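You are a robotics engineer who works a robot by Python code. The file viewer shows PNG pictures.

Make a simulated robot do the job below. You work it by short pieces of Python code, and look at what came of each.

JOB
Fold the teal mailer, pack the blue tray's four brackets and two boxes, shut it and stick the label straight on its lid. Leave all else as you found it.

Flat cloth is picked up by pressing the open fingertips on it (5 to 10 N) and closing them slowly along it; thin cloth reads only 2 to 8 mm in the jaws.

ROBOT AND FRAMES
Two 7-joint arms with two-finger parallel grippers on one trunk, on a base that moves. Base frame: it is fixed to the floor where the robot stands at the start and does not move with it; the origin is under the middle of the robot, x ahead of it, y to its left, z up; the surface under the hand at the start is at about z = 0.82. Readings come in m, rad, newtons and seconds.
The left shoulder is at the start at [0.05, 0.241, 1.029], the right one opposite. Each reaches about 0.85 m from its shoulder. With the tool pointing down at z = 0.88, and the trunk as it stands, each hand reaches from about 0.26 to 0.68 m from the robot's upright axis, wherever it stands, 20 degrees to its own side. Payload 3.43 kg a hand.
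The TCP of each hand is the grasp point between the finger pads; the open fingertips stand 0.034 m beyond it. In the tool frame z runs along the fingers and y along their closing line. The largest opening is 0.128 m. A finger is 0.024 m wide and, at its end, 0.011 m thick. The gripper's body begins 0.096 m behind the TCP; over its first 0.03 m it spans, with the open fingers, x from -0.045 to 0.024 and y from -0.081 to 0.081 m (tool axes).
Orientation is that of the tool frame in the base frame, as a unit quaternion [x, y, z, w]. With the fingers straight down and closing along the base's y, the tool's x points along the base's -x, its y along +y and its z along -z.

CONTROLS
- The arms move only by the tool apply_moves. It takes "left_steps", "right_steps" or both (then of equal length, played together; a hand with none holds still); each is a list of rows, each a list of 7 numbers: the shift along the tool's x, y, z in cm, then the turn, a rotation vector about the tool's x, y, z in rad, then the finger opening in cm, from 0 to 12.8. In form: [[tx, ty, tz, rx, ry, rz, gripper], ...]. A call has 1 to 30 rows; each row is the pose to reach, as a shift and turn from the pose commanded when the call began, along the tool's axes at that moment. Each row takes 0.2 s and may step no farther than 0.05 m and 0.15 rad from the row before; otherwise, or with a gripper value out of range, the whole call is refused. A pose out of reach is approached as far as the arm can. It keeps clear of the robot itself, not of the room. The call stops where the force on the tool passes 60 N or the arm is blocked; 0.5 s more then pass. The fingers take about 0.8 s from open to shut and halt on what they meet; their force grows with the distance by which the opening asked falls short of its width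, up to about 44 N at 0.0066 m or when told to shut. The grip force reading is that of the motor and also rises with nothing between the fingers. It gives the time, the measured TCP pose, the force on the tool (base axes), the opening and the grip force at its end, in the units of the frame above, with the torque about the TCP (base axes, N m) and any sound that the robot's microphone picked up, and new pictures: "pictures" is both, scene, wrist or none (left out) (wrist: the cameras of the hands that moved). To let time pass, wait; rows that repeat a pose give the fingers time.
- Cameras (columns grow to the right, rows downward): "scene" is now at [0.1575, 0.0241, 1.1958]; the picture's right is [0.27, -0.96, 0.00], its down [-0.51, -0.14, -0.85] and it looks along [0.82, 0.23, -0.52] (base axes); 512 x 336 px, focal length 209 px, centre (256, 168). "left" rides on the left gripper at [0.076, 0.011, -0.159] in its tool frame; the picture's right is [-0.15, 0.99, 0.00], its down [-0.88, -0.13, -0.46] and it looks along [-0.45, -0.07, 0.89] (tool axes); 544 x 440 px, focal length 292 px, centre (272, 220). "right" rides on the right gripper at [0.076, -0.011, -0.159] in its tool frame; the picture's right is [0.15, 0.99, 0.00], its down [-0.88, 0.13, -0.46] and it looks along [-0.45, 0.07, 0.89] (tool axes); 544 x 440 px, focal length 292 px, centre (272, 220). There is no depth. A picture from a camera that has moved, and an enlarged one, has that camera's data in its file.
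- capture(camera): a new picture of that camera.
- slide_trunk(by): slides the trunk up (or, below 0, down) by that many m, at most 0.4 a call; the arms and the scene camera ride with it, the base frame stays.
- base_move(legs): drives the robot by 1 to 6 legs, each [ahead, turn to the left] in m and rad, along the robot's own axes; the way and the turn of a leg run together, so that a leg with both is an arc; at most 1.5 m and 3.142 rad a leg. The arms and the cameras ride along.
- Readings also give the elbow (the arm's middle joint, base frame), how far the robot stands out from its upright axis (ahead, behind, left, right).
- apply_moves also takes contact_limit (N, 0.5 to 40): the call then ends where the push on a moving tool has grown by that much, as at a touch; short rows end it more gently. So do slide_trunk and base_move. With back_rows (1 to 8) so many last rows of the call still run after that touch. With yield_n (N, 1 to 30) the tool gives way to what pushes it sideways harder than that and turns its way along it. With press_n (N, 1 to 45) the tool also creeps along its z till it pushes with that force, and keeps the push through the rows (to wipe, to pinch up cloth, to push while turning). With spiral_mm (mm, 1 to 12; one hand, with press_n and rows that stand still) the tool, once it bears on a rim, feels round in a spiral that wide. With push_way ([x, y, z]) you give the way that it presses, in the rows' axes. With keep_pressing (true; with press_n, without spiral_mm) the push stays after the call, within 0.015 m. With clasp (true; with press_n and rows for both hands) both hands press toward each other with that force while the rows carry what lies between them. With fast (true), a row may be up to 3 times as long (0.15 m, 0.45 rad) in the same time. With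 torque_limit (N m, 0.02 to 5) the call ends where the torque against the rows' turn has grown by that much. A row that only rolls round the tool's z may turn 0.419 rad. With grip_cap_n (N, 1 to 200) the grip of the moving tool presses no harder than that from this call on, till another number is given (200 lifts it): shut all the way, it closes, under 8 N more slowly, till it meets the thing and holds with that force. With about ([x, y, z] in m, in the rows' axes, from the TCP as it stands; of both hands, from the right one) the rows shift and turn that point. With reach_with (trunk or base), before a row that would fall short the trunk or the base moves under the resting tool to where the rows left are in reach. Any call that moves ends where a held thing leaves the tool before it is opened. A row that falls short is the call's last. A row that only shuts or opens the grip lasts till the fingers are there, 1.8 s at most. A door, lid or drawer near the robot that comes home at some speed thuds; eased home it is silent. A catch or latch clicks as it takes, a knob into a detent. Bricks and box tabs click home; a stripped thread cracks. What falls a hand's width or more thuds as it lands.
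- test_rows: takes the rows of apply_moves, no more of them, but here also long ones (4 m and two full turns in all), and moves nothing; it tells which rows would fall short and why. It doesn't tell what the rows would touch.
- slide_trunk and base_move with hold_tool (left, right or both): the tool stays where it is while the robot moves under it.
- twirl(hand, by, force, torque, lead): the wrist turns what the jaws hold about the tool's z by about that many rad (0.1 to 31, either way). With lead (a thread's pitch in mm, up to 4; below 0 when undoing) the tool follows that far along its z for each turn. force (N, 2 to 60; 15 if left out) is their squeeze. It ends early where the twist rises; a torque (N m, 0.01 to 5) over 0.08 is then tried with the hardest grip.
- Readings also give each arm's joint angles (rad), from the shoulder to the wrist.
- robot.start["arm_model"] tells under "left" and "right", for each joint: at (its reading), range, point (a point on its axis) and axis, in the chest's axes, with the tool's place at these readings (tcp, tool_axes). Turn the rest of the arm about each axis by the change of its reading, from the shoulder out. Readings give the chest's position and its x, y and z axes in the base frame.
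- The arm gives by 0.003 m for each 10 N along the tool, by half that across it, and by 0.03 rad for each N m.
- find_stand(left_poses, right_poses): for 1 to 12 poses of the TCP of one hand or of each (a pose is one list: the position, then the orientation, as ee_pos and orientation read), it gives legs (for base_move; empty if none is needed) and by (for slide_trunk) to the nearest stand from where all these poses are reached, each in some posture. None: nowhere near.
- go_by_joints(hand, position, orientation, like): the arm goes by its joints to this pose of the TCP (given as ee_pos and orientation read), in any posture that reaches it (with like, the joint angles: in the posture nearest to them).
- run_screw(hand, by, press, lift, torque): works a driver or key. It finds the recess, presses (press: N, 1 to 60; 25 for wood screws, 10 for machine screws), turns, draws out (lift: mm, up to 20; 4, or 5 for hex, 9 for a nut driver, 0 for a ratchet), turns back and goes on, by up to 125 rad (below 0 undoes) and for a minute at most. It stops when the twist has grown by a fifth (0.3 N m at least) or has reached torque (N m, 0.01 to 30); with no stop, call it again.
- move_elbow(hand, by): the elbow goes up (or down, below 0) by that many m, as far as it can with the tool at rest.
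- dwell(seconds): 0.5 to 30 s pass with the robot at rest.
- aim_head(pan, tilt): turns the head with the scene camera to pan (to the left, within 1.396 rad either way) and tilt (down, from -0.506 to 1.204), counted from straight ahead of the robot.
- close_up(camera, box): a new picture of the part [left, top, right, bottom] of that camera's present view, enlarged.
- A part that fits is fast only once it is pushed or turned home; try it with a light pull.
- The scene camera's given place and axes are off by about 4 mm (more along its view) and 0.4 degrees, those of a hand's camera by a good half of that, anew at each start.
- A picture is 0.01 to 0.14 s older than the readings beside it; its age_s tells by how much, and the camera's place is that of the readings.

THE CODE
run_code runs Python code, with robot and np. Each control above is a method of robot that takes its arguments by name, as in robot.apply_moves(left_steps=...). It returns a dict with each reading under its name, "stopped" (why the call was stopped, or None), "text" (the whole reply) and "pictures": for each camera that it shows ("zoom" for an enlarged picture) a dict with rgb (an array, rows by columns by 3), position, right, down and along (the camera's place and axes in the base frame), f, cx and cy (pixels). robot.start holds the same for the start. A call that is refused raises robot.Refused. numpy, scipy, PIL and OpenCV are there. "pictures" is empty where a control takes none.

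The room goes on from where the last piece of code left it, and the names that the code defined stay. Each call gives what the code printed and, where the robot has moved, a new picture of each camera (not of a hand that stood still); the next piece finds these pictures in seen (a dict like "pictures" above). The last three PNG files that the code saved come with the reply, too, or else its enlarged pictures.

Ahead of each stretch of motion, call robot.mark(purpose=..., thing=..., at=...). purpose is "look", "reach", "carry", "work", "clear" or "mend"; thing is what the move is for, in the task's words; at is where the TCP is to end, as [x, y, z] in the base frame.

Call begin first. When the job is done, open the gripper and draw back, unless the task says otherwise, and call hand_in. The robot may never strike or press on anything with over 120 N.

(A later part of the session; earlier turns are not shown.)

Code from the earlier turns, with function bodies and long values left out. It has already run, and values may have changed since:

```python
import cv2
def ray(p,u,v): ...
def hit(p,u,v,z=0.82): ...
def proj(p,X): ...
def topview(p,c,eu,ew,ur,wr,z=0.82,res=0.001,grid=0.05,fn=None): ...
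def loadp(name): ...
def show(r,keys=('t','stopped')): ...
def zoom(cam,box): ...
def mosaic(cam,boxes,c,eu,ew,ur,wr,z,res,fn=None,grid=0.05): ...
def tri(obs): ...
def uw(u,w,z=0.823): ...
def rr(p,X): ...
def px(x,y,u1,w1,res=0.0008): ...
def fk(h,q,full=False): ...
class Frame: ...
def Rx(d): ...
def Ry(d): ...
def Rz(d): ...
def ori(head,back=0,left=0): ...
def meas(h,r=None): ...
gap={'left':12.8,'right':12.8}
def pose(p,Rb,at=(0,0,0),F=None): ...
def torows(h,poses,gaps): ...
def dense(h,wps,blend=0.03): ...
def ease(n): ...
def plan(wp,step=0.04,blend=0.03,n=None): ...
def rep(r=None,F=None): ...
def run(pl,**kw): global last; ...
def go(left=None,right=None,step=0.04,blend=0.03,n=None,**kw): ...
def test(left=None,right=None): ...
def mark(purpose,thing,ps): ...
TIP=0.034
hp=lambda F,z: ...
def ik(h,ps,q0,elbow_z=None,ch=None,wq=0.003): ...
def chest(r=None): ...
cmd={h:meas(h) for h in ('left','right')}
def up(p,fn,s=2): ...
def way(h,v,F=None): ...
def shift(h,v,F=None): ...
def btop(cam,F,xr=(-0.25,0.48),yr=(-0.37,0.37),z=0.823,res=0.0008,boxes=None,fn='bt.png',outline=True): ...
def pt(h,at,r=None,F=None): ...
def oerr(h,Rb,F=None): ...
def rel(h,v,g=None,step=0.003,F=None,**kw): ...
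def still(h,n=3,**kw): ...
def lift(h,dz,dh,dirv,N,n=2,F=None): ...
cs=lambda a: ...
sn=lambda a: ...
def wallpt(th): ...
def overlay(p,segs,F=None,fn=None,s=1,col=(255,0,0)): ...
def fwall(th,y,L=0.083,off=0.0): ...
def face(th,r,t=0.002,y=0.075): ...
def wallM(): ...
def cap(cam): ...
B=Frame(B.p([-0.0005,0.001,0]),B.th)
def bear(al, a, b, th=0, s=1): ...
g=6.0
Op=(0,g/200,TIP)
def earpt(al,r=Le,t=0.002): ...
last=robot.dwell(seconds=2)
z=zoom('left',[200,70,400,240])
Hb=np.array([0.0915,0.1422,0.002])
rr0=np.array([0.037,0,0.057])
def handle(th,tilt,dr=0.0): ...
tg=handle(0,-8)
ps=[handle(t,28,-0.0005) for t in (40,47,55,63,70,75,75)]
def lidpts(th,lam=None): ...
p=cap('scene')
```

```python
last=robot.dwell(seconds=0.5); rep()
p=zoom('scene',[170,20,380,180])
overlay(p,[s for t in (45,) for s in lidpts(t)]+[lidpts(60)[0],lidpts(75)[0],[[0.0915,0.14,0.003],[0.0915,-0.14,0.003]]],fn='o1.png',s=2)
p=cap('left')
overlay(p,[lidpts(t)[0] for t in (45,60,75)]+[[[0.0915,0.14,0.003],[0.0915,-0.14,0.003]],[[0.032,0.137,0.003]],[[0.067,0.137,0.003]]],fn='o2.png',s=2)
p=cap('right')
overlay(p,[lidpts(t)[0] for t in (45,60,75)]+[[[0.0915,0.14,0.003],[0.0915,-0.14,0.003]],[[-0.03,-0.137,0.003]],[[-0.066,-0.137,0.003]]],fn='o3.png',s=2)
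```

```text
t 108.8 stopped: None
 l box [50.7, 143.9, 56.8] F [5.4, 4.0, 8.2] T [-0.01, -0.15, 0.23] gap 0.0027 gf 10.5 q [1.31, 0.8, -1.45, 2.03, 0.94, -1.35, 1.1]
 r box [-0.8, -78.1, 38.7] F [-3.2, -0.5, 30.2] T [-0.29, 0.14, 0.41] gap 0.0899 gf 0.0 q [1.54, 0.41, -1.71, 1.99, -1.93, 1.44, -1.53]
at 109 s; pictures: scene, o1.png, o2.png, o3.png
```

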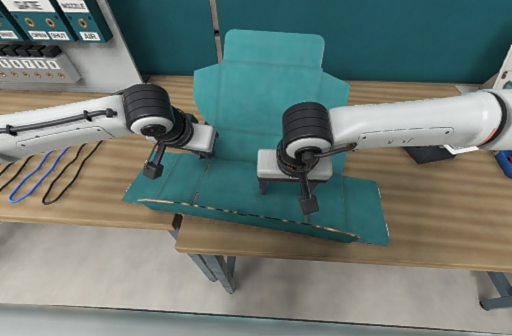

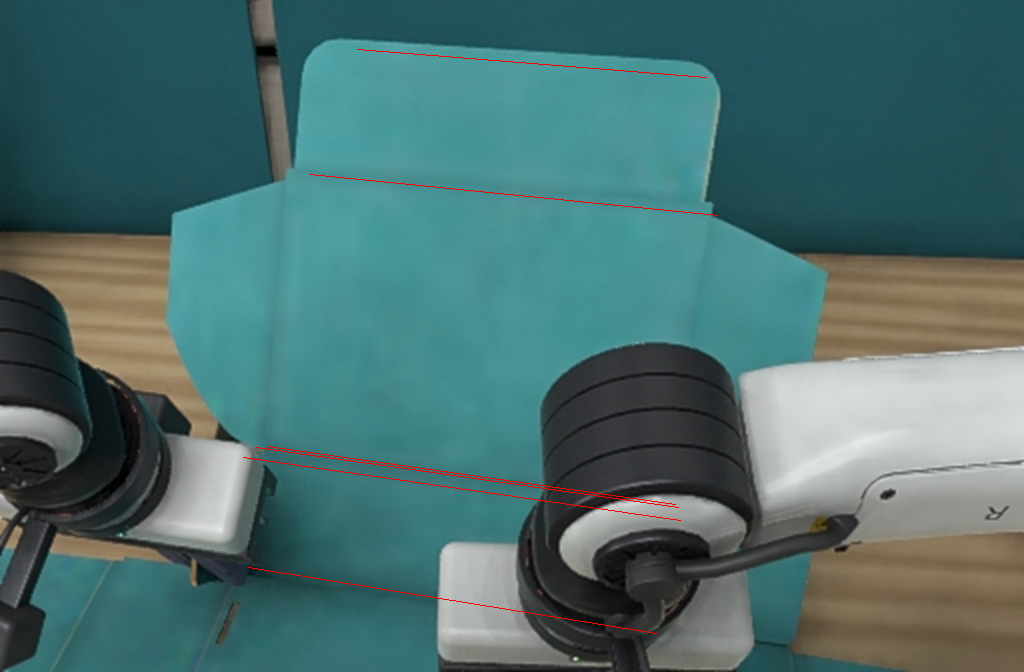

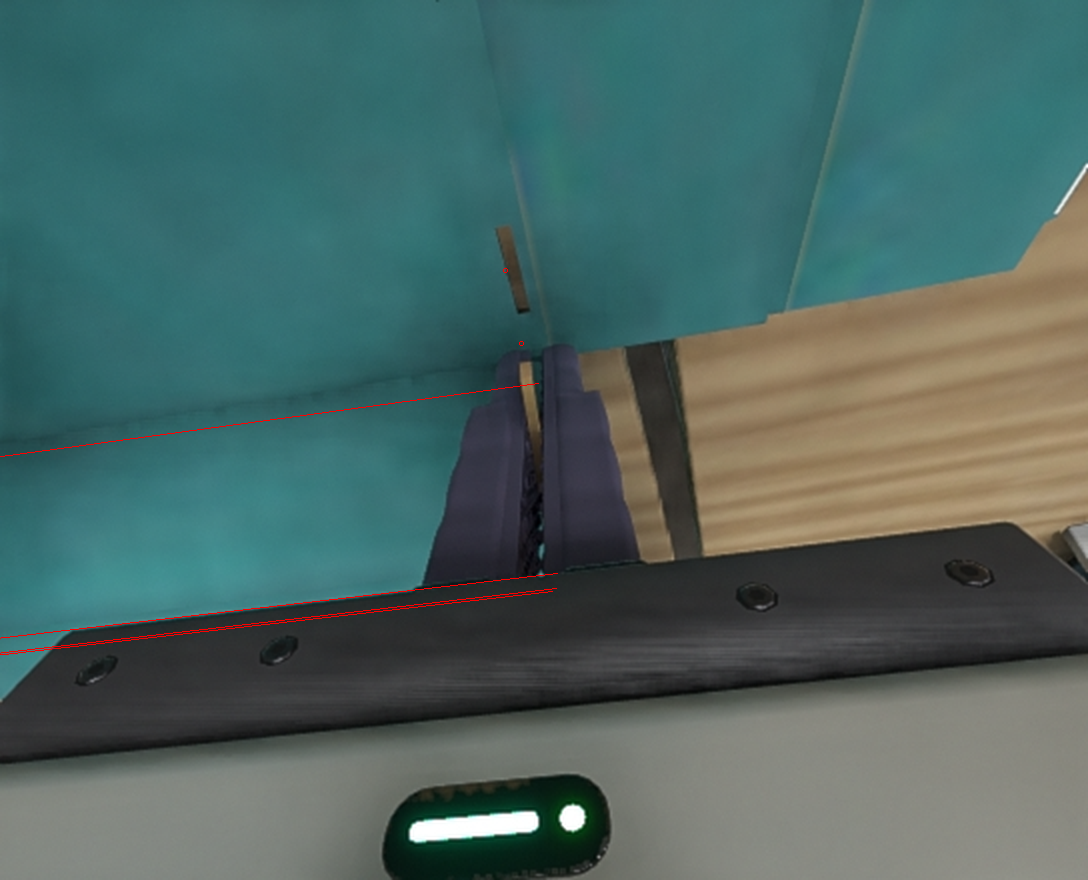

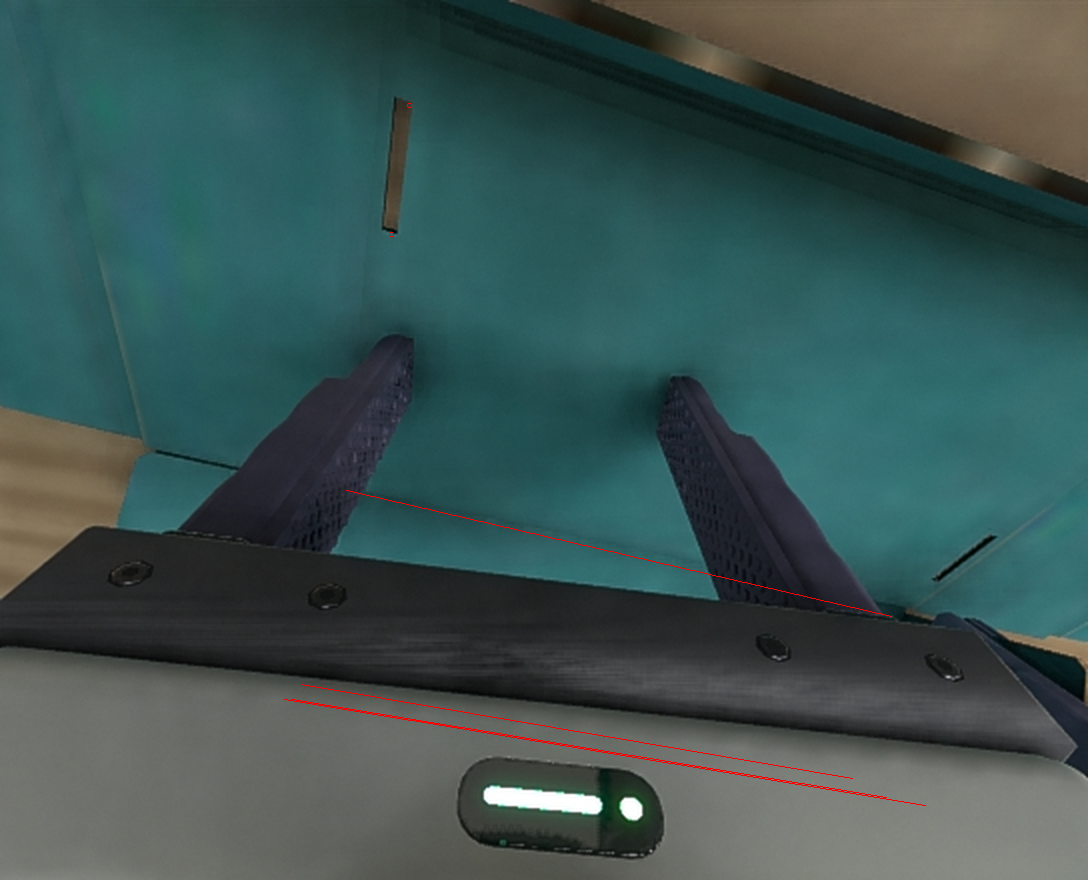

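```python
cap('left');cap('right')
btop('left',B,xr=(-0.12,0.12),yr=(0.0,0.36),res=0.0004,fn='bL.png')
btop('right',B,xr=(-0.12,0.12),yr=(-0.3,0.2),res=0.0005,fn='bR.png')
btop('scene',B,xr=(-0.15,0.15),yr=(-0.36,0.36),res=0.0007,boxes=[[110,135,270,240],[245,150,405,255]],fn='bS.png')
```

```text
at 109 s; pictures: bL.png, bR.png, bS.png
```

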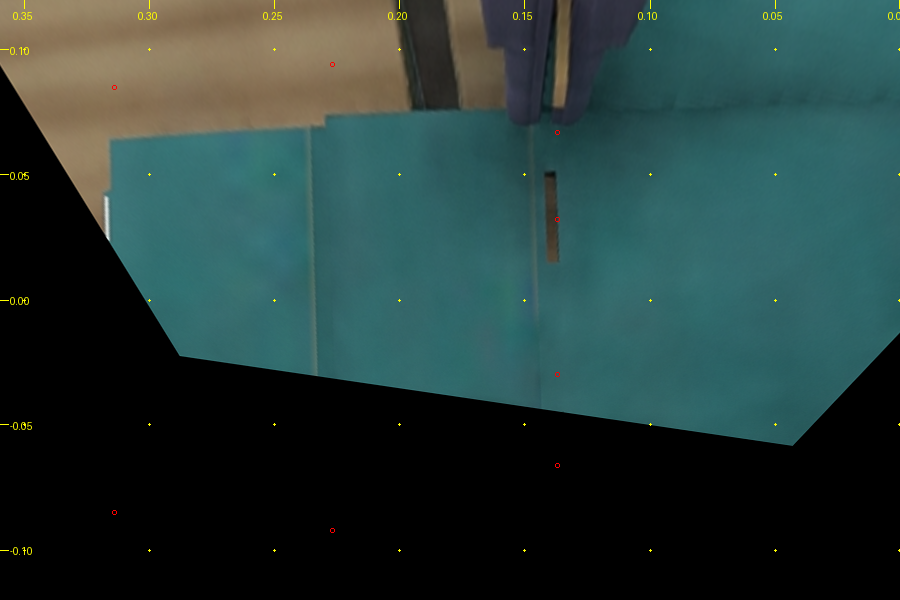

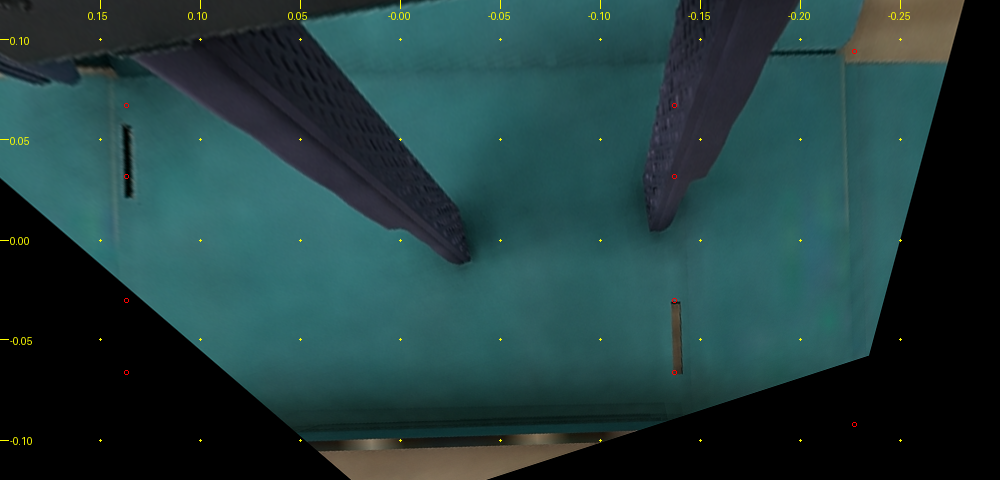

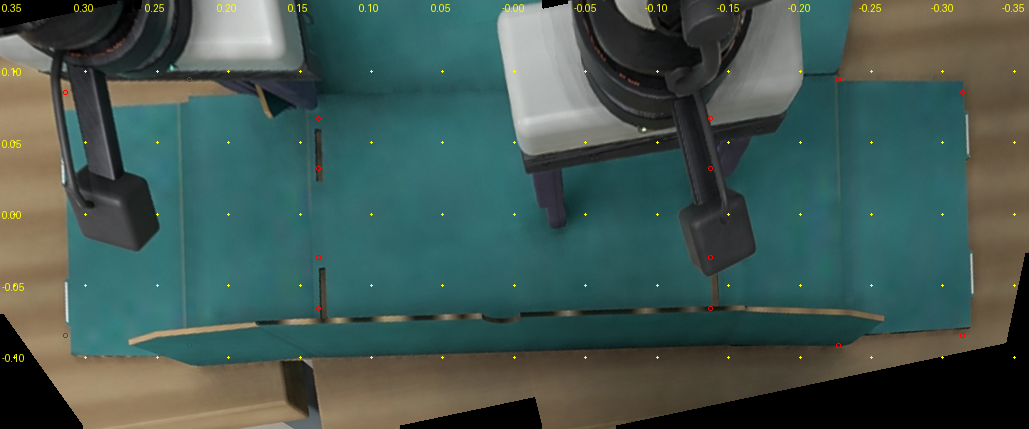

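```python
B=Frame(B.p([-0.0055,-0.0005,0]),B.th+np.radians(1.8))
c0=B.inv(meas('left')[0]); print(c0)
Hb=np.array([0.0915,0.1412,0.002]); v0=c0-Hb; v0[1]=0
def rigid(d): return pose(Hb+Ry(-d)@v0,ori(180,back=28+d))
mark('work','back wall of the teal mailer',rigid(21))
run({'left':([rigid(0)]*3,[0]*3)},grip_cap_n=40); rep()
ps=[rigid(d) for d in (2,5,9,13,17,20,21,21)]
run({'left':(ps,[0]*len(ps))},contact_limit=14); rep()
p=zoom('scene',[130,0,410,190])
overlay(p,[lidpts(t)[k] for t in (65,) for k in (0,1,2)]+[[lidpts(t)[1][j]] for t in (60,70,75) for j in (0,1)],fn='o1.png',s=2)
```

```text
[0.06075118 0.14259635 0.0568    ]
t 109.4 stopped: None
 l box [61.2, 141.5, 57.6] F [1.6, 1.8, 3.2] T [-0.03, 0.16, 0.1] gap 0.0021 gf 44.0 q [1.35, 0.79, -1.48, 2.01, 0.97, -1.36, 1.13]
 r box [2.2, -77.8, 38.7] F [-4.0, 0.0, 31.3] T [-0.25, 0.16, 0.44] gap 0.0899 gf 0.1 q [1.54, 0.41, -1.71, 1.99, -1.93, 1.45, -1.54]
  > left joints allow a turn about the tool's z of: [4.538, -3.142]
t 111.2 stopped: None
 l box [43.2, 142.5, 43.0] F [0.1, -0.0, 2.0] T [-0.17, 0.17, 0.07] gap 0.0021 gf 43.4 q [1.15, 0.91, -1.56, 2.26, 0.33, -1.27, 1.41]
 r box [2.2, -77.8, 38.7] F [-3.1, -0.7, 30.3] T [-0.27, 0.15, 0.48] gap 0.0899 gf 0.2 q [1.54, 0.41, -1.71, 1.99, -1.93, 1.45, -1.54]
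  > left joints allow a turn about the tool's z of: [5.061, -2.967]
at 111 s; pictures: scene, left, o1.png
```

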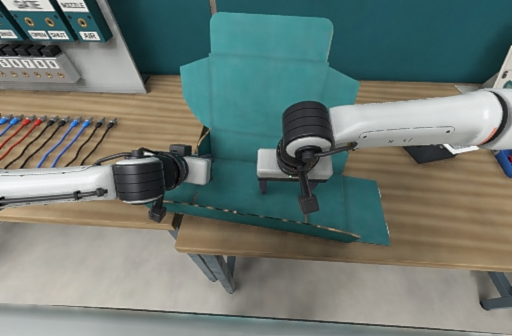

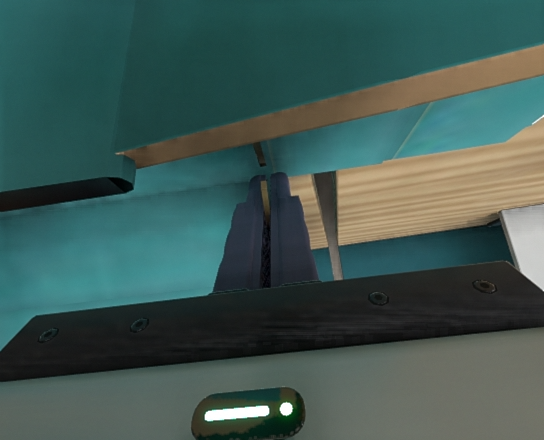

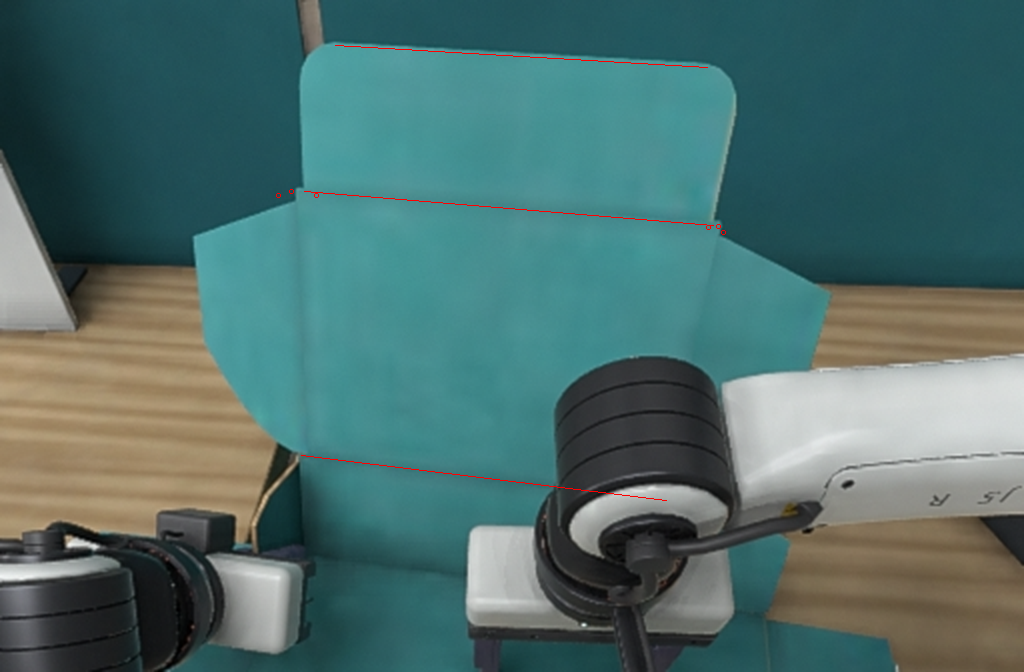

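```python
def gboxes(h,g):
    g=g/100; s=0.011 if h=='left' else -0.011
    return {'f+':((-0.012,0.012),(g/2,g/2+0.011),(0.0,0.034)),'f-':((-0.012,0.012),(-g/2-0.011,-g/2),(0.0,0.034)),
     'F+':((-0.012,0.012),(g/2,g/2+0.017),(-0.096,0.0)),'F-':((-0.012,0.012),(-g/2-0.017,-g/2),(-0.096,0.0)),
     'body':((-0.045,0.026),(-0.081,0.081),(-0.15,-0.096)),'wrist':((-0.05,0.05),(-0.05,0.05),(-0.29,-0.15)),
     'cam':((0.055,0.11),(s-0.024,s+0.024),(-0.195,-0.147))}
def poly(o,e1,e2,verts,res=0.005):
    v=np.array(verts); a=np.arange(v[:,0].min(),v[:,0].max()+1e-9,res); b=np.arange(v[:,1].min(),v[:,1].max()+1e-9,res)
    pts=[(x,y) for x in a for y in b if cv2.pointPolygonTest((v*1000).astype(np.float32),(float(x*1000),float(y*1000)),False)>=0]
    for i in range(len(v)):
        n=int(np.linalg.norm(v[i]-v[i-1])/0.003)+1
        pts+=[tuple(v[i-1]+(v[i]-v[i-1])*k/n) for k in range(n)]
    pts=np.array(pts); return np.array(o)+pts[:,:1]*np.array(e1)+pts[:,1:]*np.array(e2)
EAR=[(0,0.002),(0.086,0.002),(0.086,0.067),(0.062,0.077),(0,0.082)]
FLAP=[(0,0),(0.02,0.003),(0.04,0.018),(0.06,0.047),(0.074,0.075),(0.074,0.147),(0,0.176)]
ST=dict(F=80,K=68,lid=0,tuck=0,eFL=0,eFR=0,eKL=90,eKR=0,fL=0,fR=0,oL=0,oR=0,iL=0,iR=0)
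Yv=np.array([0,1.,0]); Xv=np.array([1.,0,0]); Zv=np.array([0,0,1.])
def panels(S):
    P={}
    for nm,sx,th in (('F',-1,S['F']),('K',1,S['K'])):
        o=np.array([sx*0.0915,0,0.002]); eb=np.array([sx*cs(th),0,sn(th)]); n=np.array([-sx*sn(th),0,cs(th)])
        P[nm]=poly(o,Yv,eb,[(-0.141,0),(0.141,0),(0.141,0.083),(-0.141,0.083)],0.008)
        for sd,sy in (('L',1),('R',-1)):
            al=S['e'+nm+sd]; P['e'+nm+sd]=poly(o+sy*0.1405*Yv,sy*Yv*cs(al)+n*sn(al),eb,EAR)
    th=S['K']; o=np.array([0.0915+0.084*cs(th),0,0.002+0.084*sn(th)]); la=th+S['lid']; eb=np.array([cs(la),0,sn(la)]); n=np.array([-sn(la),0,cs(la)])
    P['lid']=poly(o,Yv,eb,[(-0.131,0),(0.131,0),(0.131,0.178),(-0.131,0.178)],0.008)
    for sd,sy in (('L',1),('R',-1)):
        al=S['f'+sd]; P['f'+sd]=poly(o+sy*0.131*Yv,sy*Yv*cs(al)+n*sn(al),eb,FLAP)
        a=S['o'+sd]; e=sy*Yv*cs(a)+Zv*sn(a); h=np.array([0,sy*0.1445,0.002])
        P['o'+sd]=poly(h,Xv,e,[(-0.092,0),(0.092,0),(0.092,0.084),(-0.092,0.084)],0.007)
        m=a+S['i'+sd]/2; h2=h+0.085*e+0.006*(sy*Yv*cs(m)+Zv*sn(m)); m=a+S['i'+sd]
        P['i'+sd]=poly(h2,Xv,sy*Yv*cs(m)+Zv*sn(m),[(-0.088,0),(0.088,0),(0.085,0.082),(-0.085,0.082)],0.007)
    t=la+S['tuck']; P['tuck']=poly(o+0.178*eb,Yv,np.array([cs(t),0,sn(t)]),[(-0.128,0),(0.128,0),(0.128,0.079),(-0.128,0.079)],0.008)
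    return P
def bdist(pts,b):
    lo=np.array([x[0] for x in b]); hi=np.array([x[1] for x in b])
    d=np.maximum(lo-pts,pts-hi); out=np.linalg.norm(np.maximum(d,0),axis=1)+np.minimum(d.max(1),0)
    return out.min()
def gpts(h,ps,g,F=None):
    F=F or B; out=[]
    for b in gboxes(h,g).values():
        out+=[[x,y,z] for x in np.linspace(*b[0],4) for y in np.linspace(*b[1],5) for z in np.linspace(*b[2],6)]
    return (np.array(out)@ps[1].T+ps[0]-F.o)@F.R
def check(h,poses,gaps,S=None,skip=(),other=True,thr=0.012,Sf=None,extra=None,F=None):
    F=F or B; worst={}
    P=panels(S or ST) if Sf is None else None
    for i,(ps,g) in enumerate(zip(poses,gaps)):
        if Sf is not None: P=panels(Sf(i))
        PP=dict(P)
        if extra: PP.update(extra)
        if other:
            o='left' if h=='right' else 'right'
            PP['other']=gpts(o,cmd[o],gap[o],F) if other is True else gpts(o,other[0][i],other[1][i],F)
        for nm,pts in PP.items():
            if nm in skip: continue
            loc=(pts@F.R.T+F.o-ps[0])@ps[1]
            for bn,b in gboxes(h,g).items():
                d=bdist(loc,b); k=(nm,bn)
                if d<worst.get(k,(thr,))[0]: worst[k]=(round(d,4),i)
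        zmin=gpts(h,ps,g,F)[:,2].min()
        if zmin<worst.get(('table',''),(thr,))[0]: worst[('table','')]=(round(zmin,4),i)
    print(h,len(poses),'rows; near:',{'%s/%s'%k:(float(v[0]),v[1]) for k,v in worst.items()})
def chk(h,w,step=0.04,blend=0.03,**kw):
    pl=plan({h:w},step/2,blend)[h]; check(h,*pl,**kw)
def earpose(th,al,a,b,ang,sy=-1,sx=1,camin=True,back=0.0):
    o=np.array([sx*0.0915,sy*0.1408,0.002]); eb=np.array([sx*cs(th),0,sn(th)]); n=np.array([-sx*sn(th),0,cs(th)])
    ea=sy*Yv*cs(al)+n*sn(al)
    z=-(eb*cs(ang)+ea*sn(ang)); x=-ea*cs(ang)+eb*sn(ang)
    if not camin: x=-x
    return pose(o+a*ea+b*eb-z*back,np.c_[x,np.cross(z,x),z],(0,0,TIP))
pre=earpose(68,0,0.045,0.02,40,back=0.075); gr=earpose(68,0,0.045,0.02,40)
w=[(pose([0.0,-0.10,0.075],ori(178,back=12)),8),(pose([0.02,-0.24,0.12],ori(130,back=0,left=-25)),5),(pose([0.10,-0.275,0.125],B.R.T@pre[1]),4),(pre,4),(gr,3)]
chk('right',w); 
tw=[earpose(68,a,0.045,0.02,40) for a in range(0,91,10)]
check('right',tw,[0.3]*10,Sf=lambda i:dict(ST,eKR=10*i),skip=('eKR',))
test(right=w+[(tw[4],0),(tw[9],0),(earpose(84,90,0.036,0.004,40),0)])
```

```text
right 44 rows; near: {'oR/f-': (0.0112, 0), 'table/': (0.0037, 43)}
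right 10 rows; near: {'table/': (0.0087, 0)}
right hand would fall short: row 7, 8 (row 7: joint 7 at its end (1 is at the shoulder); short by 0.021 m and 1.902 rad; another posture of the arm reaches the last pose; with reach_with the robot looks for a place from which the rows are in reach)
at 111 s; pictures: scene
```

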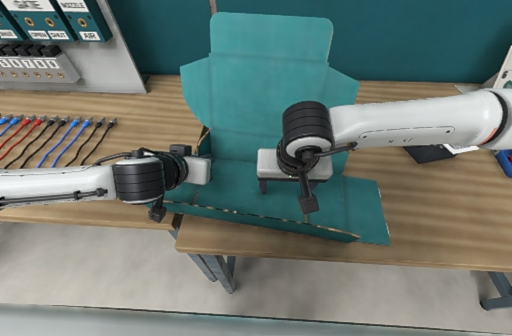

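```python
def iks(h,pss,elbow_z=None):
    q=np.array(last[h+'_joint angles'])
    for ps in pss:
        q,e,er,el=ik(h,ps,q,elbow_z=elbow_z,wq=0.02); print('  ',q.round(2),round(e,4),round(er,3),el.round(2))
pre=earpose(68,0,0.047,0.026,40,back=0.07); gr=earpose(68,0,0.047,0.026,40)
w=[(pose([0.0,-0.10,0.075],ori(178,back=12)),8),(pose([0.02,-0.24,0.12],ori(130,back=0,left=-25)),5),(pose([0.10,-0.275,0.125],B.R.T@pre[1]),4),(pre,3.5)]
tw=[earpose(68,a,0.047,0.026,40) for a in range(0,91,10)]
iks('right',[x[0] for x in w]+[gr,tw[3],tw[6],tw[9],earpose(84,90,0.036,0.004,40)])
tgL=shift('left',[0,0,-0.001])
mark('reach','right back ear of the teal mailer',gr)
run({'left':([tgL],[0])})
go(right=w,step=0.04); 
p=cap('right')
def earline(th,al,sy=-1,sx=1):
    o=np.array([sx*0.0915,sy*0.1408,0.002]); eb=np.array([sx*cs(th),0,sn(th)]); n=np.array([-sx*sn(th),0,cs(th)]); ea=sy*Yv*cs(al)+n*sn(al)
    return [o+a*ea+b*eb for a,b in EAR+EAR[:1]]
overlay(p,[earline(68,0)],fn='o1.png',s=2)
overlay(zoom('scene',[290,70,440,220]),[earline(68,0)],fn='o2.png',s=2)
```

```text
[ 1.6   0.47 -1.64  2.   -1.78  1.53 -1.44] 0.0 0.0 [ 0.34 -0.36  0.01]
   [ 1.54  1.17 -1.48  2.   -1.3   1.28 -1.35] 0.0 0.0 [ 0.19 -0.52 -0.  ]
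   [ 1.46  0.94 -1.47  1.22 -0.85  1.58 -1.03] 0.0 0.0 [ 0.25 -0.48 -0.02]
   [ 1.43  0.8  -1.48  1.02 -0.87  1.58 -1.1 ] 0.0 0.0 [ 0.28 -0.45 -0.03]
   [ 1.34  0.78 -1.5   1.16 -0.89  1.4  -1.06] 0.0 0.0 [ 0.28 -0.45 -0.05]
   [ 1.43  1.02 -1.57  1.74 -1.23  1.04 -0.22] 0.0 0.0 [ 0.23 -0.49 -0.03]
   [ 1.5   0.95 -1.58  2.05 -1.76  1.14  0.8 ] 0.0 0.0 [ 0.25 -0.48 -0.01]
   [ 1.58  0.61 -1.64  2.01 -1.9   1.5   1.55] 0.0 0.0 [ 0.32 -0.4   0.  ]
   [ 1.47  0.59 -1.78  2.19 -2.37  1.54  1.82] 0.0 0.0 [ 0.32 -0.4  -0.03]
t 116.3 stopped: None
 l box [44.9, 141.0, 43.0] F [-1.8, -1.1, 4.6] T [-0.04, 0.14, -0.01] gap 0.0021 gf 43.5 q [1.14, 0.91, -1.57, 2.26, 0.31, -1.25, 1.41]
 r box [132.9, -255.7, 80.6] F [-0.0, -0.4, 0.2] T [0.01, -0.0, 0.03] gap 0.0347 gf 0.1 q [1.36, 0.77, -1.42, 0.98, -0.92, 1.59, -1.12]
  > right joints allow a turn about the tool's z of: [4.363, -1.92]
at 116 s; pictures: scene, right, o1.png, o2.png
```

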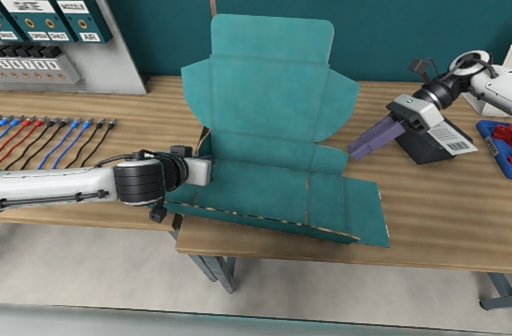

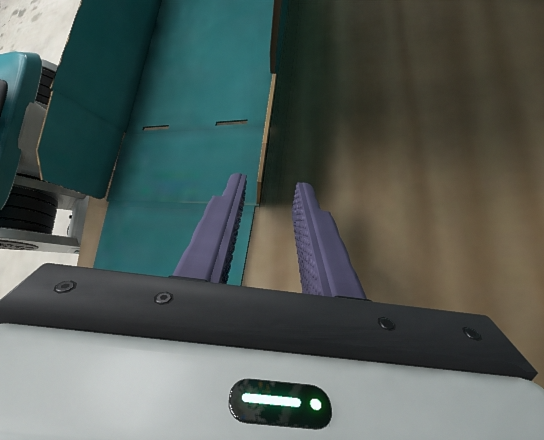

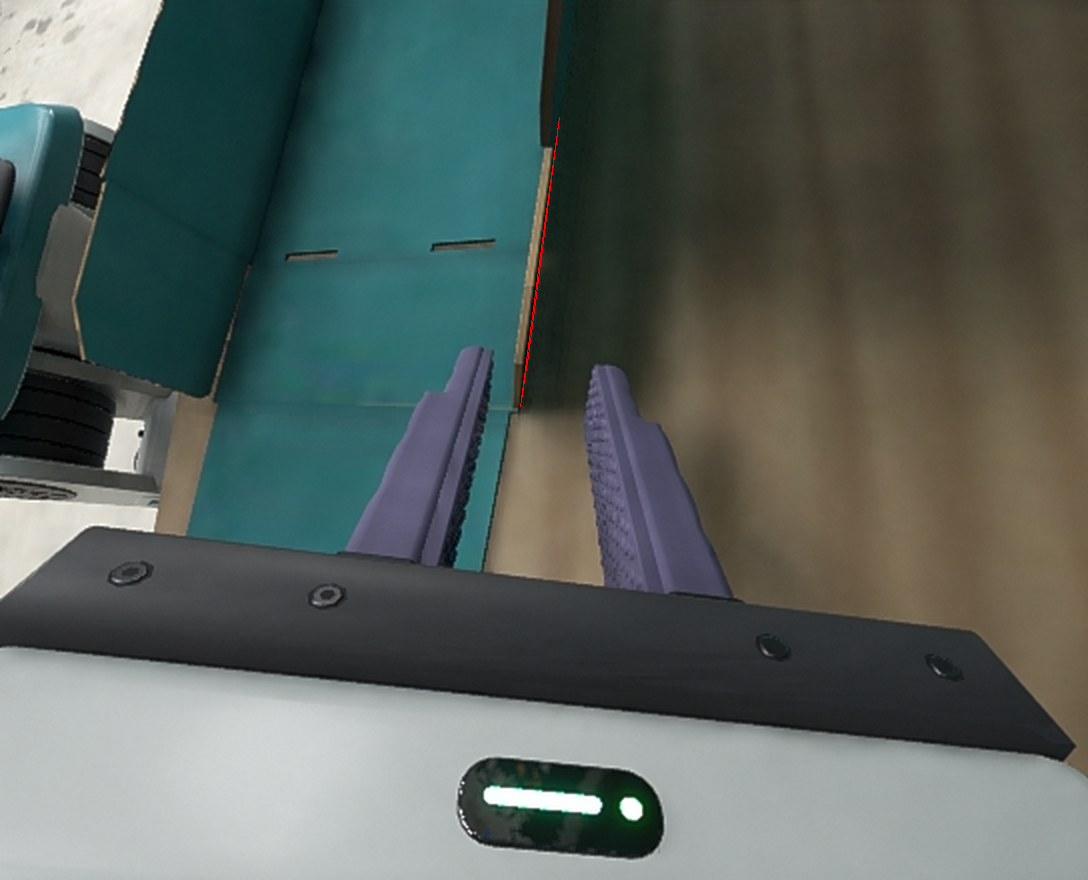

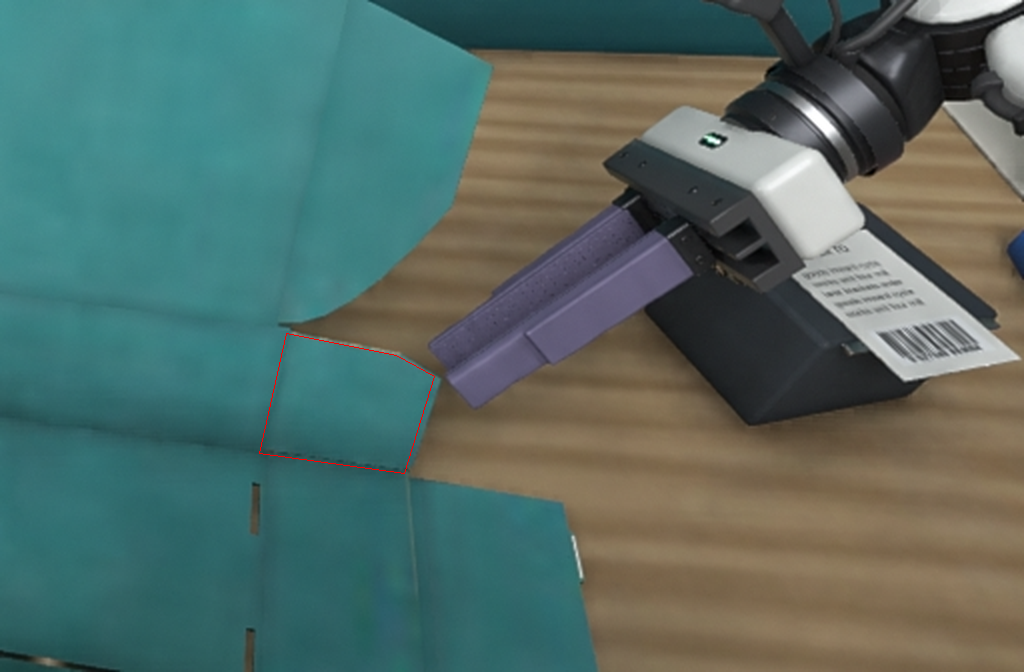

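```python
go(right=[(gr,2.0)],step=0.025)
run({'right':([gr]*2,[0,0])},grip_cap_n=14); rep()
ps=[earpose(68,a,0.047,0.026,40) for a in (3,9,17,25,33,41,49,57,65,73,81,87,90,90)]
mark('work','right back ear of the teal mailer',ps[-1])
run({'right':(ps,[0]*len(ps))}); rep()
overlay(cap('right'),[earline(68,90)],fn='o1.png',s=1)
overlay(zoom('scene',[130,0,410,250]),[earline(68,90),earline(68,90,1),lidpts(68)[1],[[-0.03,-0.137,0.003]],[[0.032,0.137,0.003]],[[0.085,-0.314,0.003]],[[-0.085,-0.314,0.003]]],fn='o2.png',s=2)
```

```text
t 117.3 stopped: None
 l box [44.9, 141.0, 43.0] F [-2.6, -0.9, 4.5] T [-0.08, 0.12, -0.02] gap 0.0021 gf 43.6 q [1.14, 0.92, -1.57, 2.26, 0.32, -1.25, 1.41]
 r box [110.6, -208.9, 50.3] F [0.5, -0.3, -0.4] T [0.02, 0.04, 0.0] gap 0.0200 gf 0.1 q [1.32, 0.78, -1.48, 1.16, -0.91, 1.41, -1.04]
  > right joints allow a turn about the tool's z of: [4.363, -1.92]
t 119.4 stopped: None
 l box [45.1, 141.0, 43.2] F [-2.4, -1.4, 6.2] T [-0.06, 0.27, -0.04] gap 0.0021 gf 43.8 q [1.14, 0.91, -1.56, 2.26, 0.32, -1.25, 1.4]
 r box [110.6, -208.9, 50.1] F [-0.1, 0.3, -0.8] T [0.03, -0.22, -0.03] gap 0.0025 gf 14.7 q [1.32, 0.79, -1.48, 1.18, -0.92, 1.4, -1.04]
  > right joints allow a turn about the tool's z of: [4.363, -1.92]
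t 122.4 stopped: None
 l box [45.0, 138.9, 43.0] F [-0.3, -2.8, 5.3] T [-0.09, 0.11, -0.15] gap 0.0021 gf 44.0 q [1.14, 0.92, -1.56, 2.26, 0.32, -1.25, 1.4]
 r box [45.7, -142.5, 76.3] F [-0.8, 2.1, 0.8] T [0.24, -0.16, 0.13] gap 0.0028 gf 14.8 q [1.68, 0.6, -1.75, 2.03, -1.87, 1.42, 1.59]
  > right joints allow a turn about the tool's z of: [1.396, -4.538]
at 122 s; pictures: scene, right, o1.png, o2.png
```

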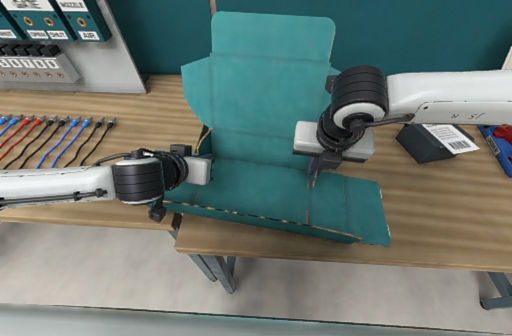

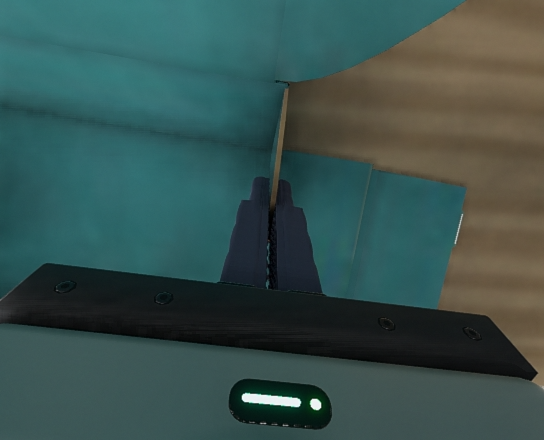

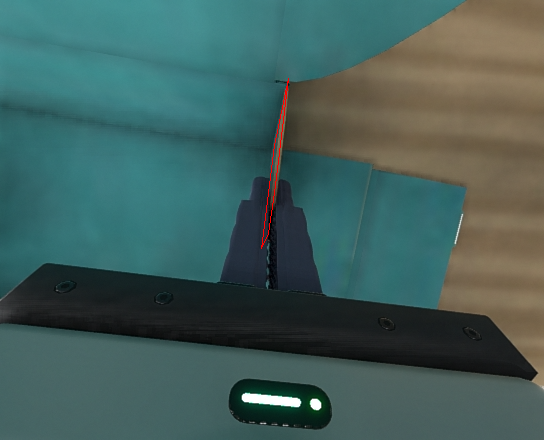

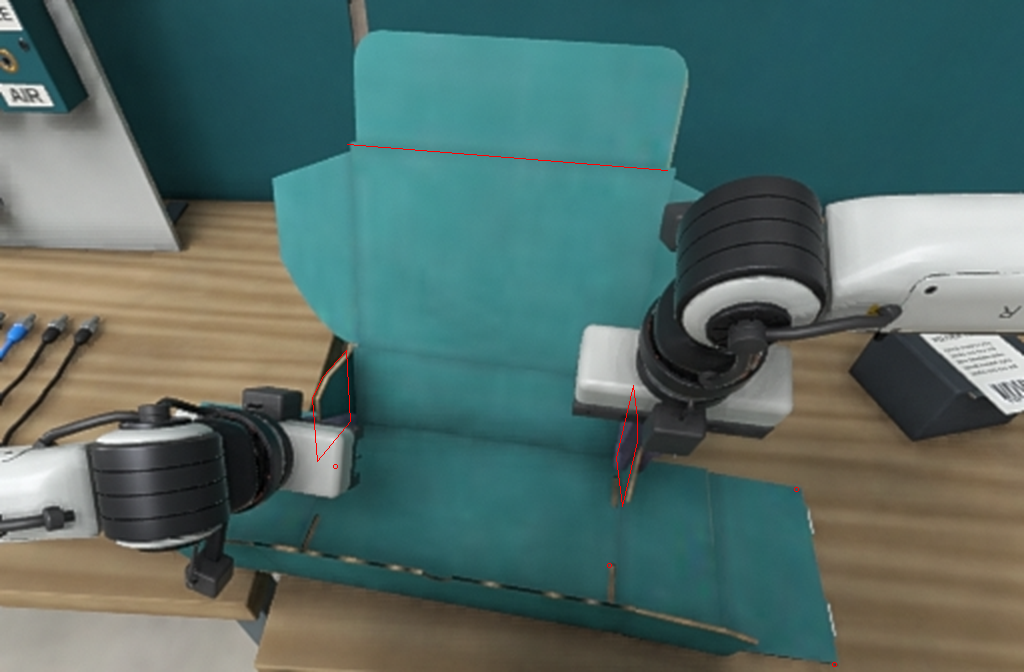

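```python
def seat(th,dz=0.0):
    p,Rm=earpose(th,90,0.038,0.004,40); return (p+B.v([0,-0.0005,dz]),Rm)
mark('reach','right back ear of the teal mailer',seat(68))
a=earpose(68,90,0.047,0.026,40); m=earpose(68,90,0.042,0.014,40)
run({'right':([a,a,m,seat(68),seat(68)],[0.9]*5)},grip_cap_n=200)
run({'right':([seat(68)]*2,[0,0])}); rep()
# left lets go and draws back along its fingers
pL,RL=cmd['left']
tg=(pL-RL[:,2]*0.075+B.v([0,0,0.035]),B.R@ori(180,back=38))
mark('clear','left back ear of the teal mailer',tg)
run({'left':([cmd['left']]*2,[2.0,2.0])})
chk('left',[(tg,3)],skip=('eKL',))
go(left=[(tg,3)],step=0.03)
overlay(zoom('scene',[130,0,410,250]),[earline(68,90),earline(68,90,1),lidpts(68)[1],earline(80,0,1,-1)],fn='o2.png',s=2)
```

```text
t 125.3 stopped: None
 l box [45.5, 140.4, 43.1] F [-1.1, -2.3, 4.2] T [-0.12, 0.01, -0.07] gap 0.0021 gf 43.5 q [1.14, 0.92, -1.56, 2.26, 0.31, -1.25, 1.41]
 r box [44.6, -140.6, 50.9] F [-0.2, 2.5, -0.8] T [0.27, 0.0, 0.13] gap 0.0018 gf 43.9 q [1.64, 0.59, -1.79, 2.02, -1.92, 1.38, 1.6]
  > right joints allow a turn about the tool's z of: [1.745, -4.712]
left 7 rows; near: {}
t 129.0 stopped: None
 l box [-14.6, 143.4, 124.8] F [-0.0, -0.4, 0.0] T [0.0, 0.0, 0.02] gap 0.0296 gf 0.0 q [1.39, 0.96, -1.39, 2.45, 0.88, -1.51, 1.33]
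 r box [45.0, -142.0, 51.0] F [0.2, -0.2, 0.2] T [0.22, 0.2, -0.03] gap 0.0018 gf 43.7 q [1.65, 0.59, -1.78, 2.01, -1.91, 1.39, 1.6]
  > left joints allow a turn about the tool's z of: [4.887, -2.269]
at 129 s; pictures: scene, right, left, o2.png
```

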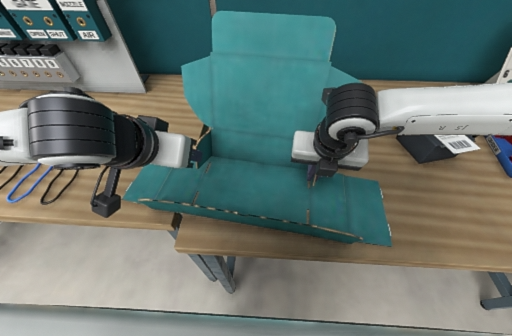

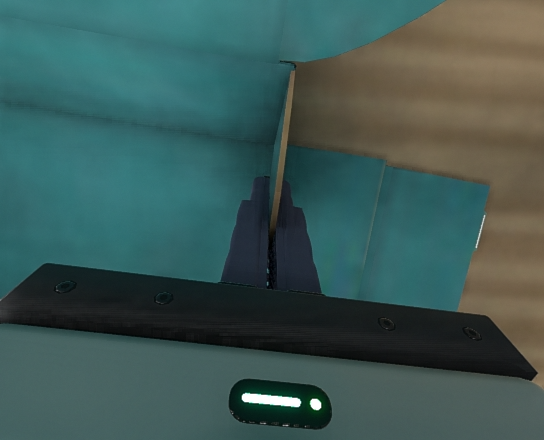

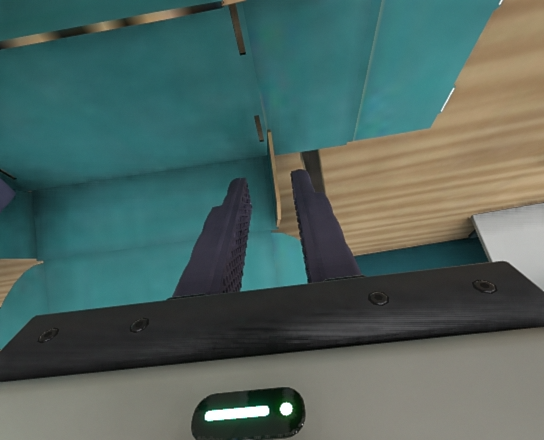

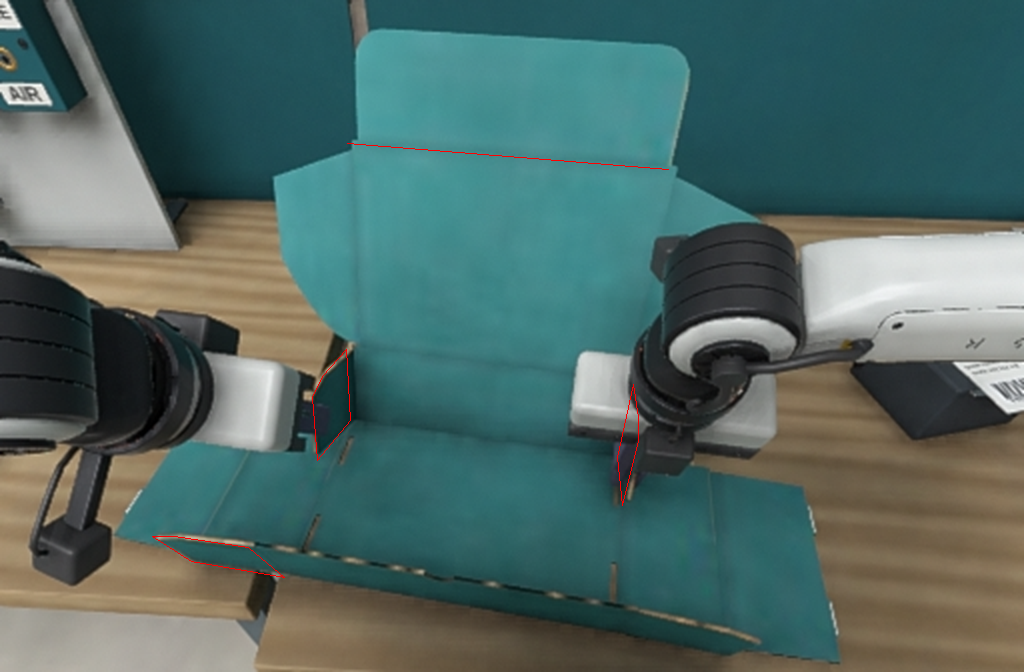

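```python
ps=[seat(t,-0.0005) for t in (70,73,76,79,81,83,84.5,86,87.5)]
mark('work','back wall of the teal mailer',ps[-1])
run({'right':(ps,[0]*len(ps))},contact_limit=8); rep()
def tilt(h,F=None):
    z=(F or B).iv(meas(h)[1][:,2]); return round(float(np.degrees(np.arctan2(z[0],-z[2]))),1),round(float(np.degrees(np.arctan2(-z[1],-z[2]))),1)
print(tilt('right'),pt('right',(-0.012,0,TIP)))
still('right',6,press_n=22,push_way=way('right',[0,0,-1]),keep_pressing=True); rep()
print(tilt('right'),pt('right',(-0.012,0,TIP)))
overlay(zoom('scene',[100,0,430,260]),[earline(85,90),earline(85,90,1),lidpts(85)[1],earline(80,0,1,-1),[[0.085,-0.314,0.003]],[[-0.085,-0.314,0.003]],[[-0.085,0.314,0.003]]],fn='o2.png',s=2)
```

```text
t 131.2 stopped: stopped in row 9 (right hand): the force on the tool changed by as much as was asked; the commanded pose now lies on the row's line, as far along as the tool got
 l box [-14.7, 143.4, 124.5] F [0.3, 0.2, -0.3] T [-0.01, 0.03, 0.02] gap 0.0296 gf 0.1 q [1.39, 0.97, -1.39, 2.45, 0.88, -1.51, 1.33]
 r box [34.8, -141.4, 40.3] F [0.1, 0.0, 0.3] T [0.02, 0.21, 0.02] gap 0.0018 gf 44.1 q [1.6, 0.56, -1.89, 2.21, -2.3, 1.48, 1.89]
  > right joints allow a turn about the tool's z of: [1.745, -5.411]
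  > stopped in row 9 (right hand): the force on the tool changed by as much as was asked; the commanded pose now lies on the row's line, as far along as the tool got
(33.1, -0.1) [  43.3 -141.3    5.3]
t 132.7 stopped: None
 l box [-15.6, 142.6, 125.4] F [1.0, -1.2, -0.1] T [0.0, 0.0, 0.02] gap 0.0296 gf 0.1 q [1.39, 0.97, -1.4, 2.45, 0.88, -1.51, 1.33]
 r box [34.3, -140.8, 38.4] F [-0.7, -4.6, 21.8] T [-0.1, 0.67, 0.07] gap 0.0018 gf 43.5 q [1.59, 0.56, -1.88, 2.2, -2.31, 1.47, 1.89]
  > right joints allow a turn about the tool's z of: [1.745, -5.411]
(33.0, 0.1) [  42.7 -140.9    3.3]
at 133 s; pictures: scene, right, o2.png
```

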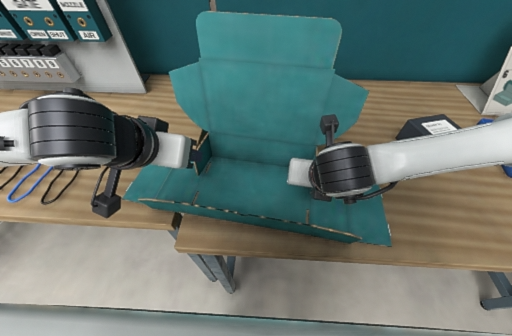

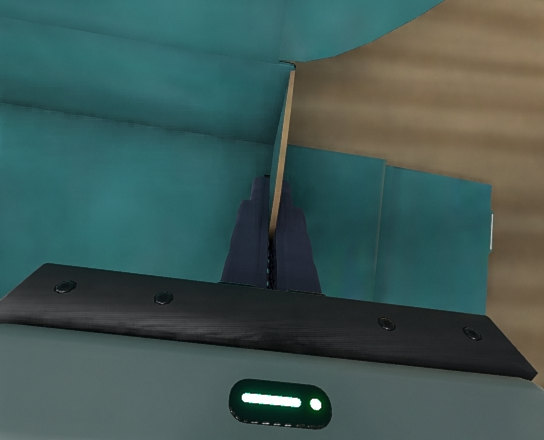

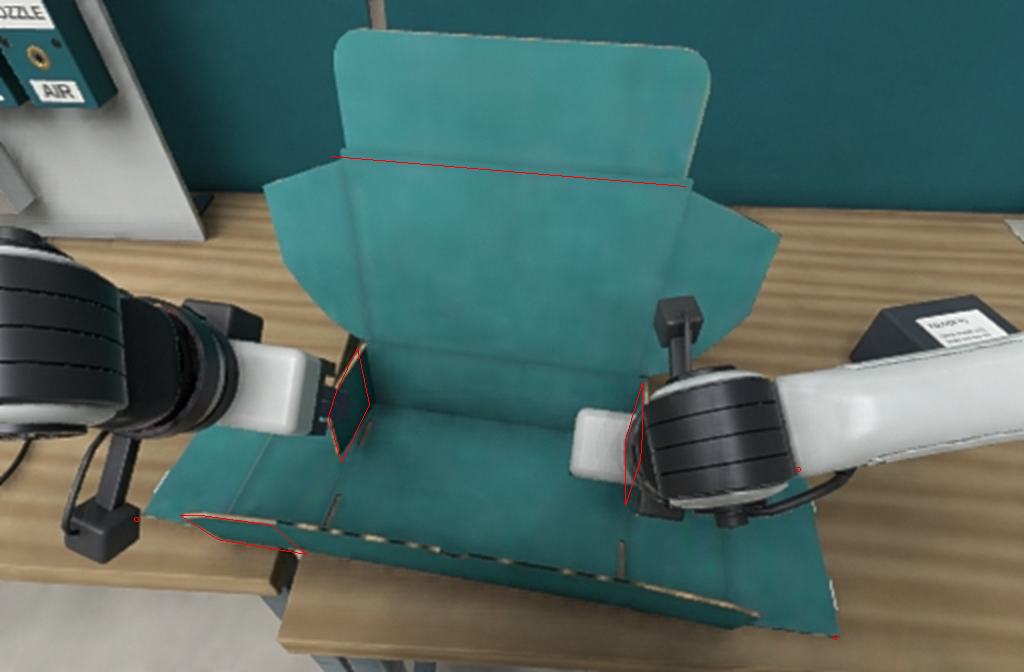

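```python
ST.update(K=83,eKR=90)
fe=lambda al,back=0,th=81,sy=1: earpose(th,al,0.057,0.036,4,sy=sy,sx=-1,back=back)
w=[(pose([-0.06,0.18,0.15],ori(215,back=20)),3.5),(fe(0,0.06),3.5)]
chk('left',w+[(fe(0),3)])
als=list(range(0,150,12))
check('left',[fe(a) for a in als],[0.3]*len(als),Sf=lambda i:dict(ST,eFL=als[i],F=81),skip=('eFL',))
iks('left',[x[0] for x in w]+[fe(0),fe(45),fe(90),fe(145)])
mark('reach','left front ear of the teal mailer',fe(0))
go(left=w)
overlay(cap('left'),[earline(80,0,1,-1)],fn='o1.png',s=1)
```

```text
left 33 rows; near: {}
left 13 rows; near: {}
   [ 1.47  1.06 -1.24  2.36  1.39 -1.64  1.75] 0.0 0.0 [ 0.22  0.5  -0.01]
   [ 1.43  1.23 -1.23  2.38  1.6  -1.61  2.58] 0.0 0.0 [ 0.17  0.53 -0.01]
   [ 1.3   1.21 -1.33  2.36  1.4  -1.49  2.58] 0.0 0.0 [ 0.18  0.52 -0.03]
   [ 1.37  1.02 -1.36  2.18  1.45 -1.57  1.79] 0.0 0.0 [ 0.23  0.49 -0.03]
   [ 1.43  0.82 -1.42  2.09  1.44 -1.63  1.13] 0.0 0.0 [ 0.27  0.45 -0.03]
   [ 1.49  0.66 -1.5   2.18  1.4  -1.65  0.42] 0.0 0.0 [ 0.31  0.42 -0.02]
t 136.9 stopped: None
 l box [-111.7, 205.2, 131.4] F [0.0, 0.4, 0.6] T [0.01, 0.0, -0.02] gap 0.0348 gf 0.0 q [1.34, 1.22, -1.13, 2.38, 1.58, -1.64, 2.57]
 r box [34.2, -140.8, 38.4] F [-0.9, -3.7, 22.2] T [-0.1, 0.58, -0.02] gap 0.0018 gf 43.8 q [1.58, 0.56, -1.89, 2.2, -2.32, 1.47, 1.89]
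  > left joints allow a turn about the tool's z of: [5.585, -0.349]
at 137 s; pictures: scene, left, o1.png
```

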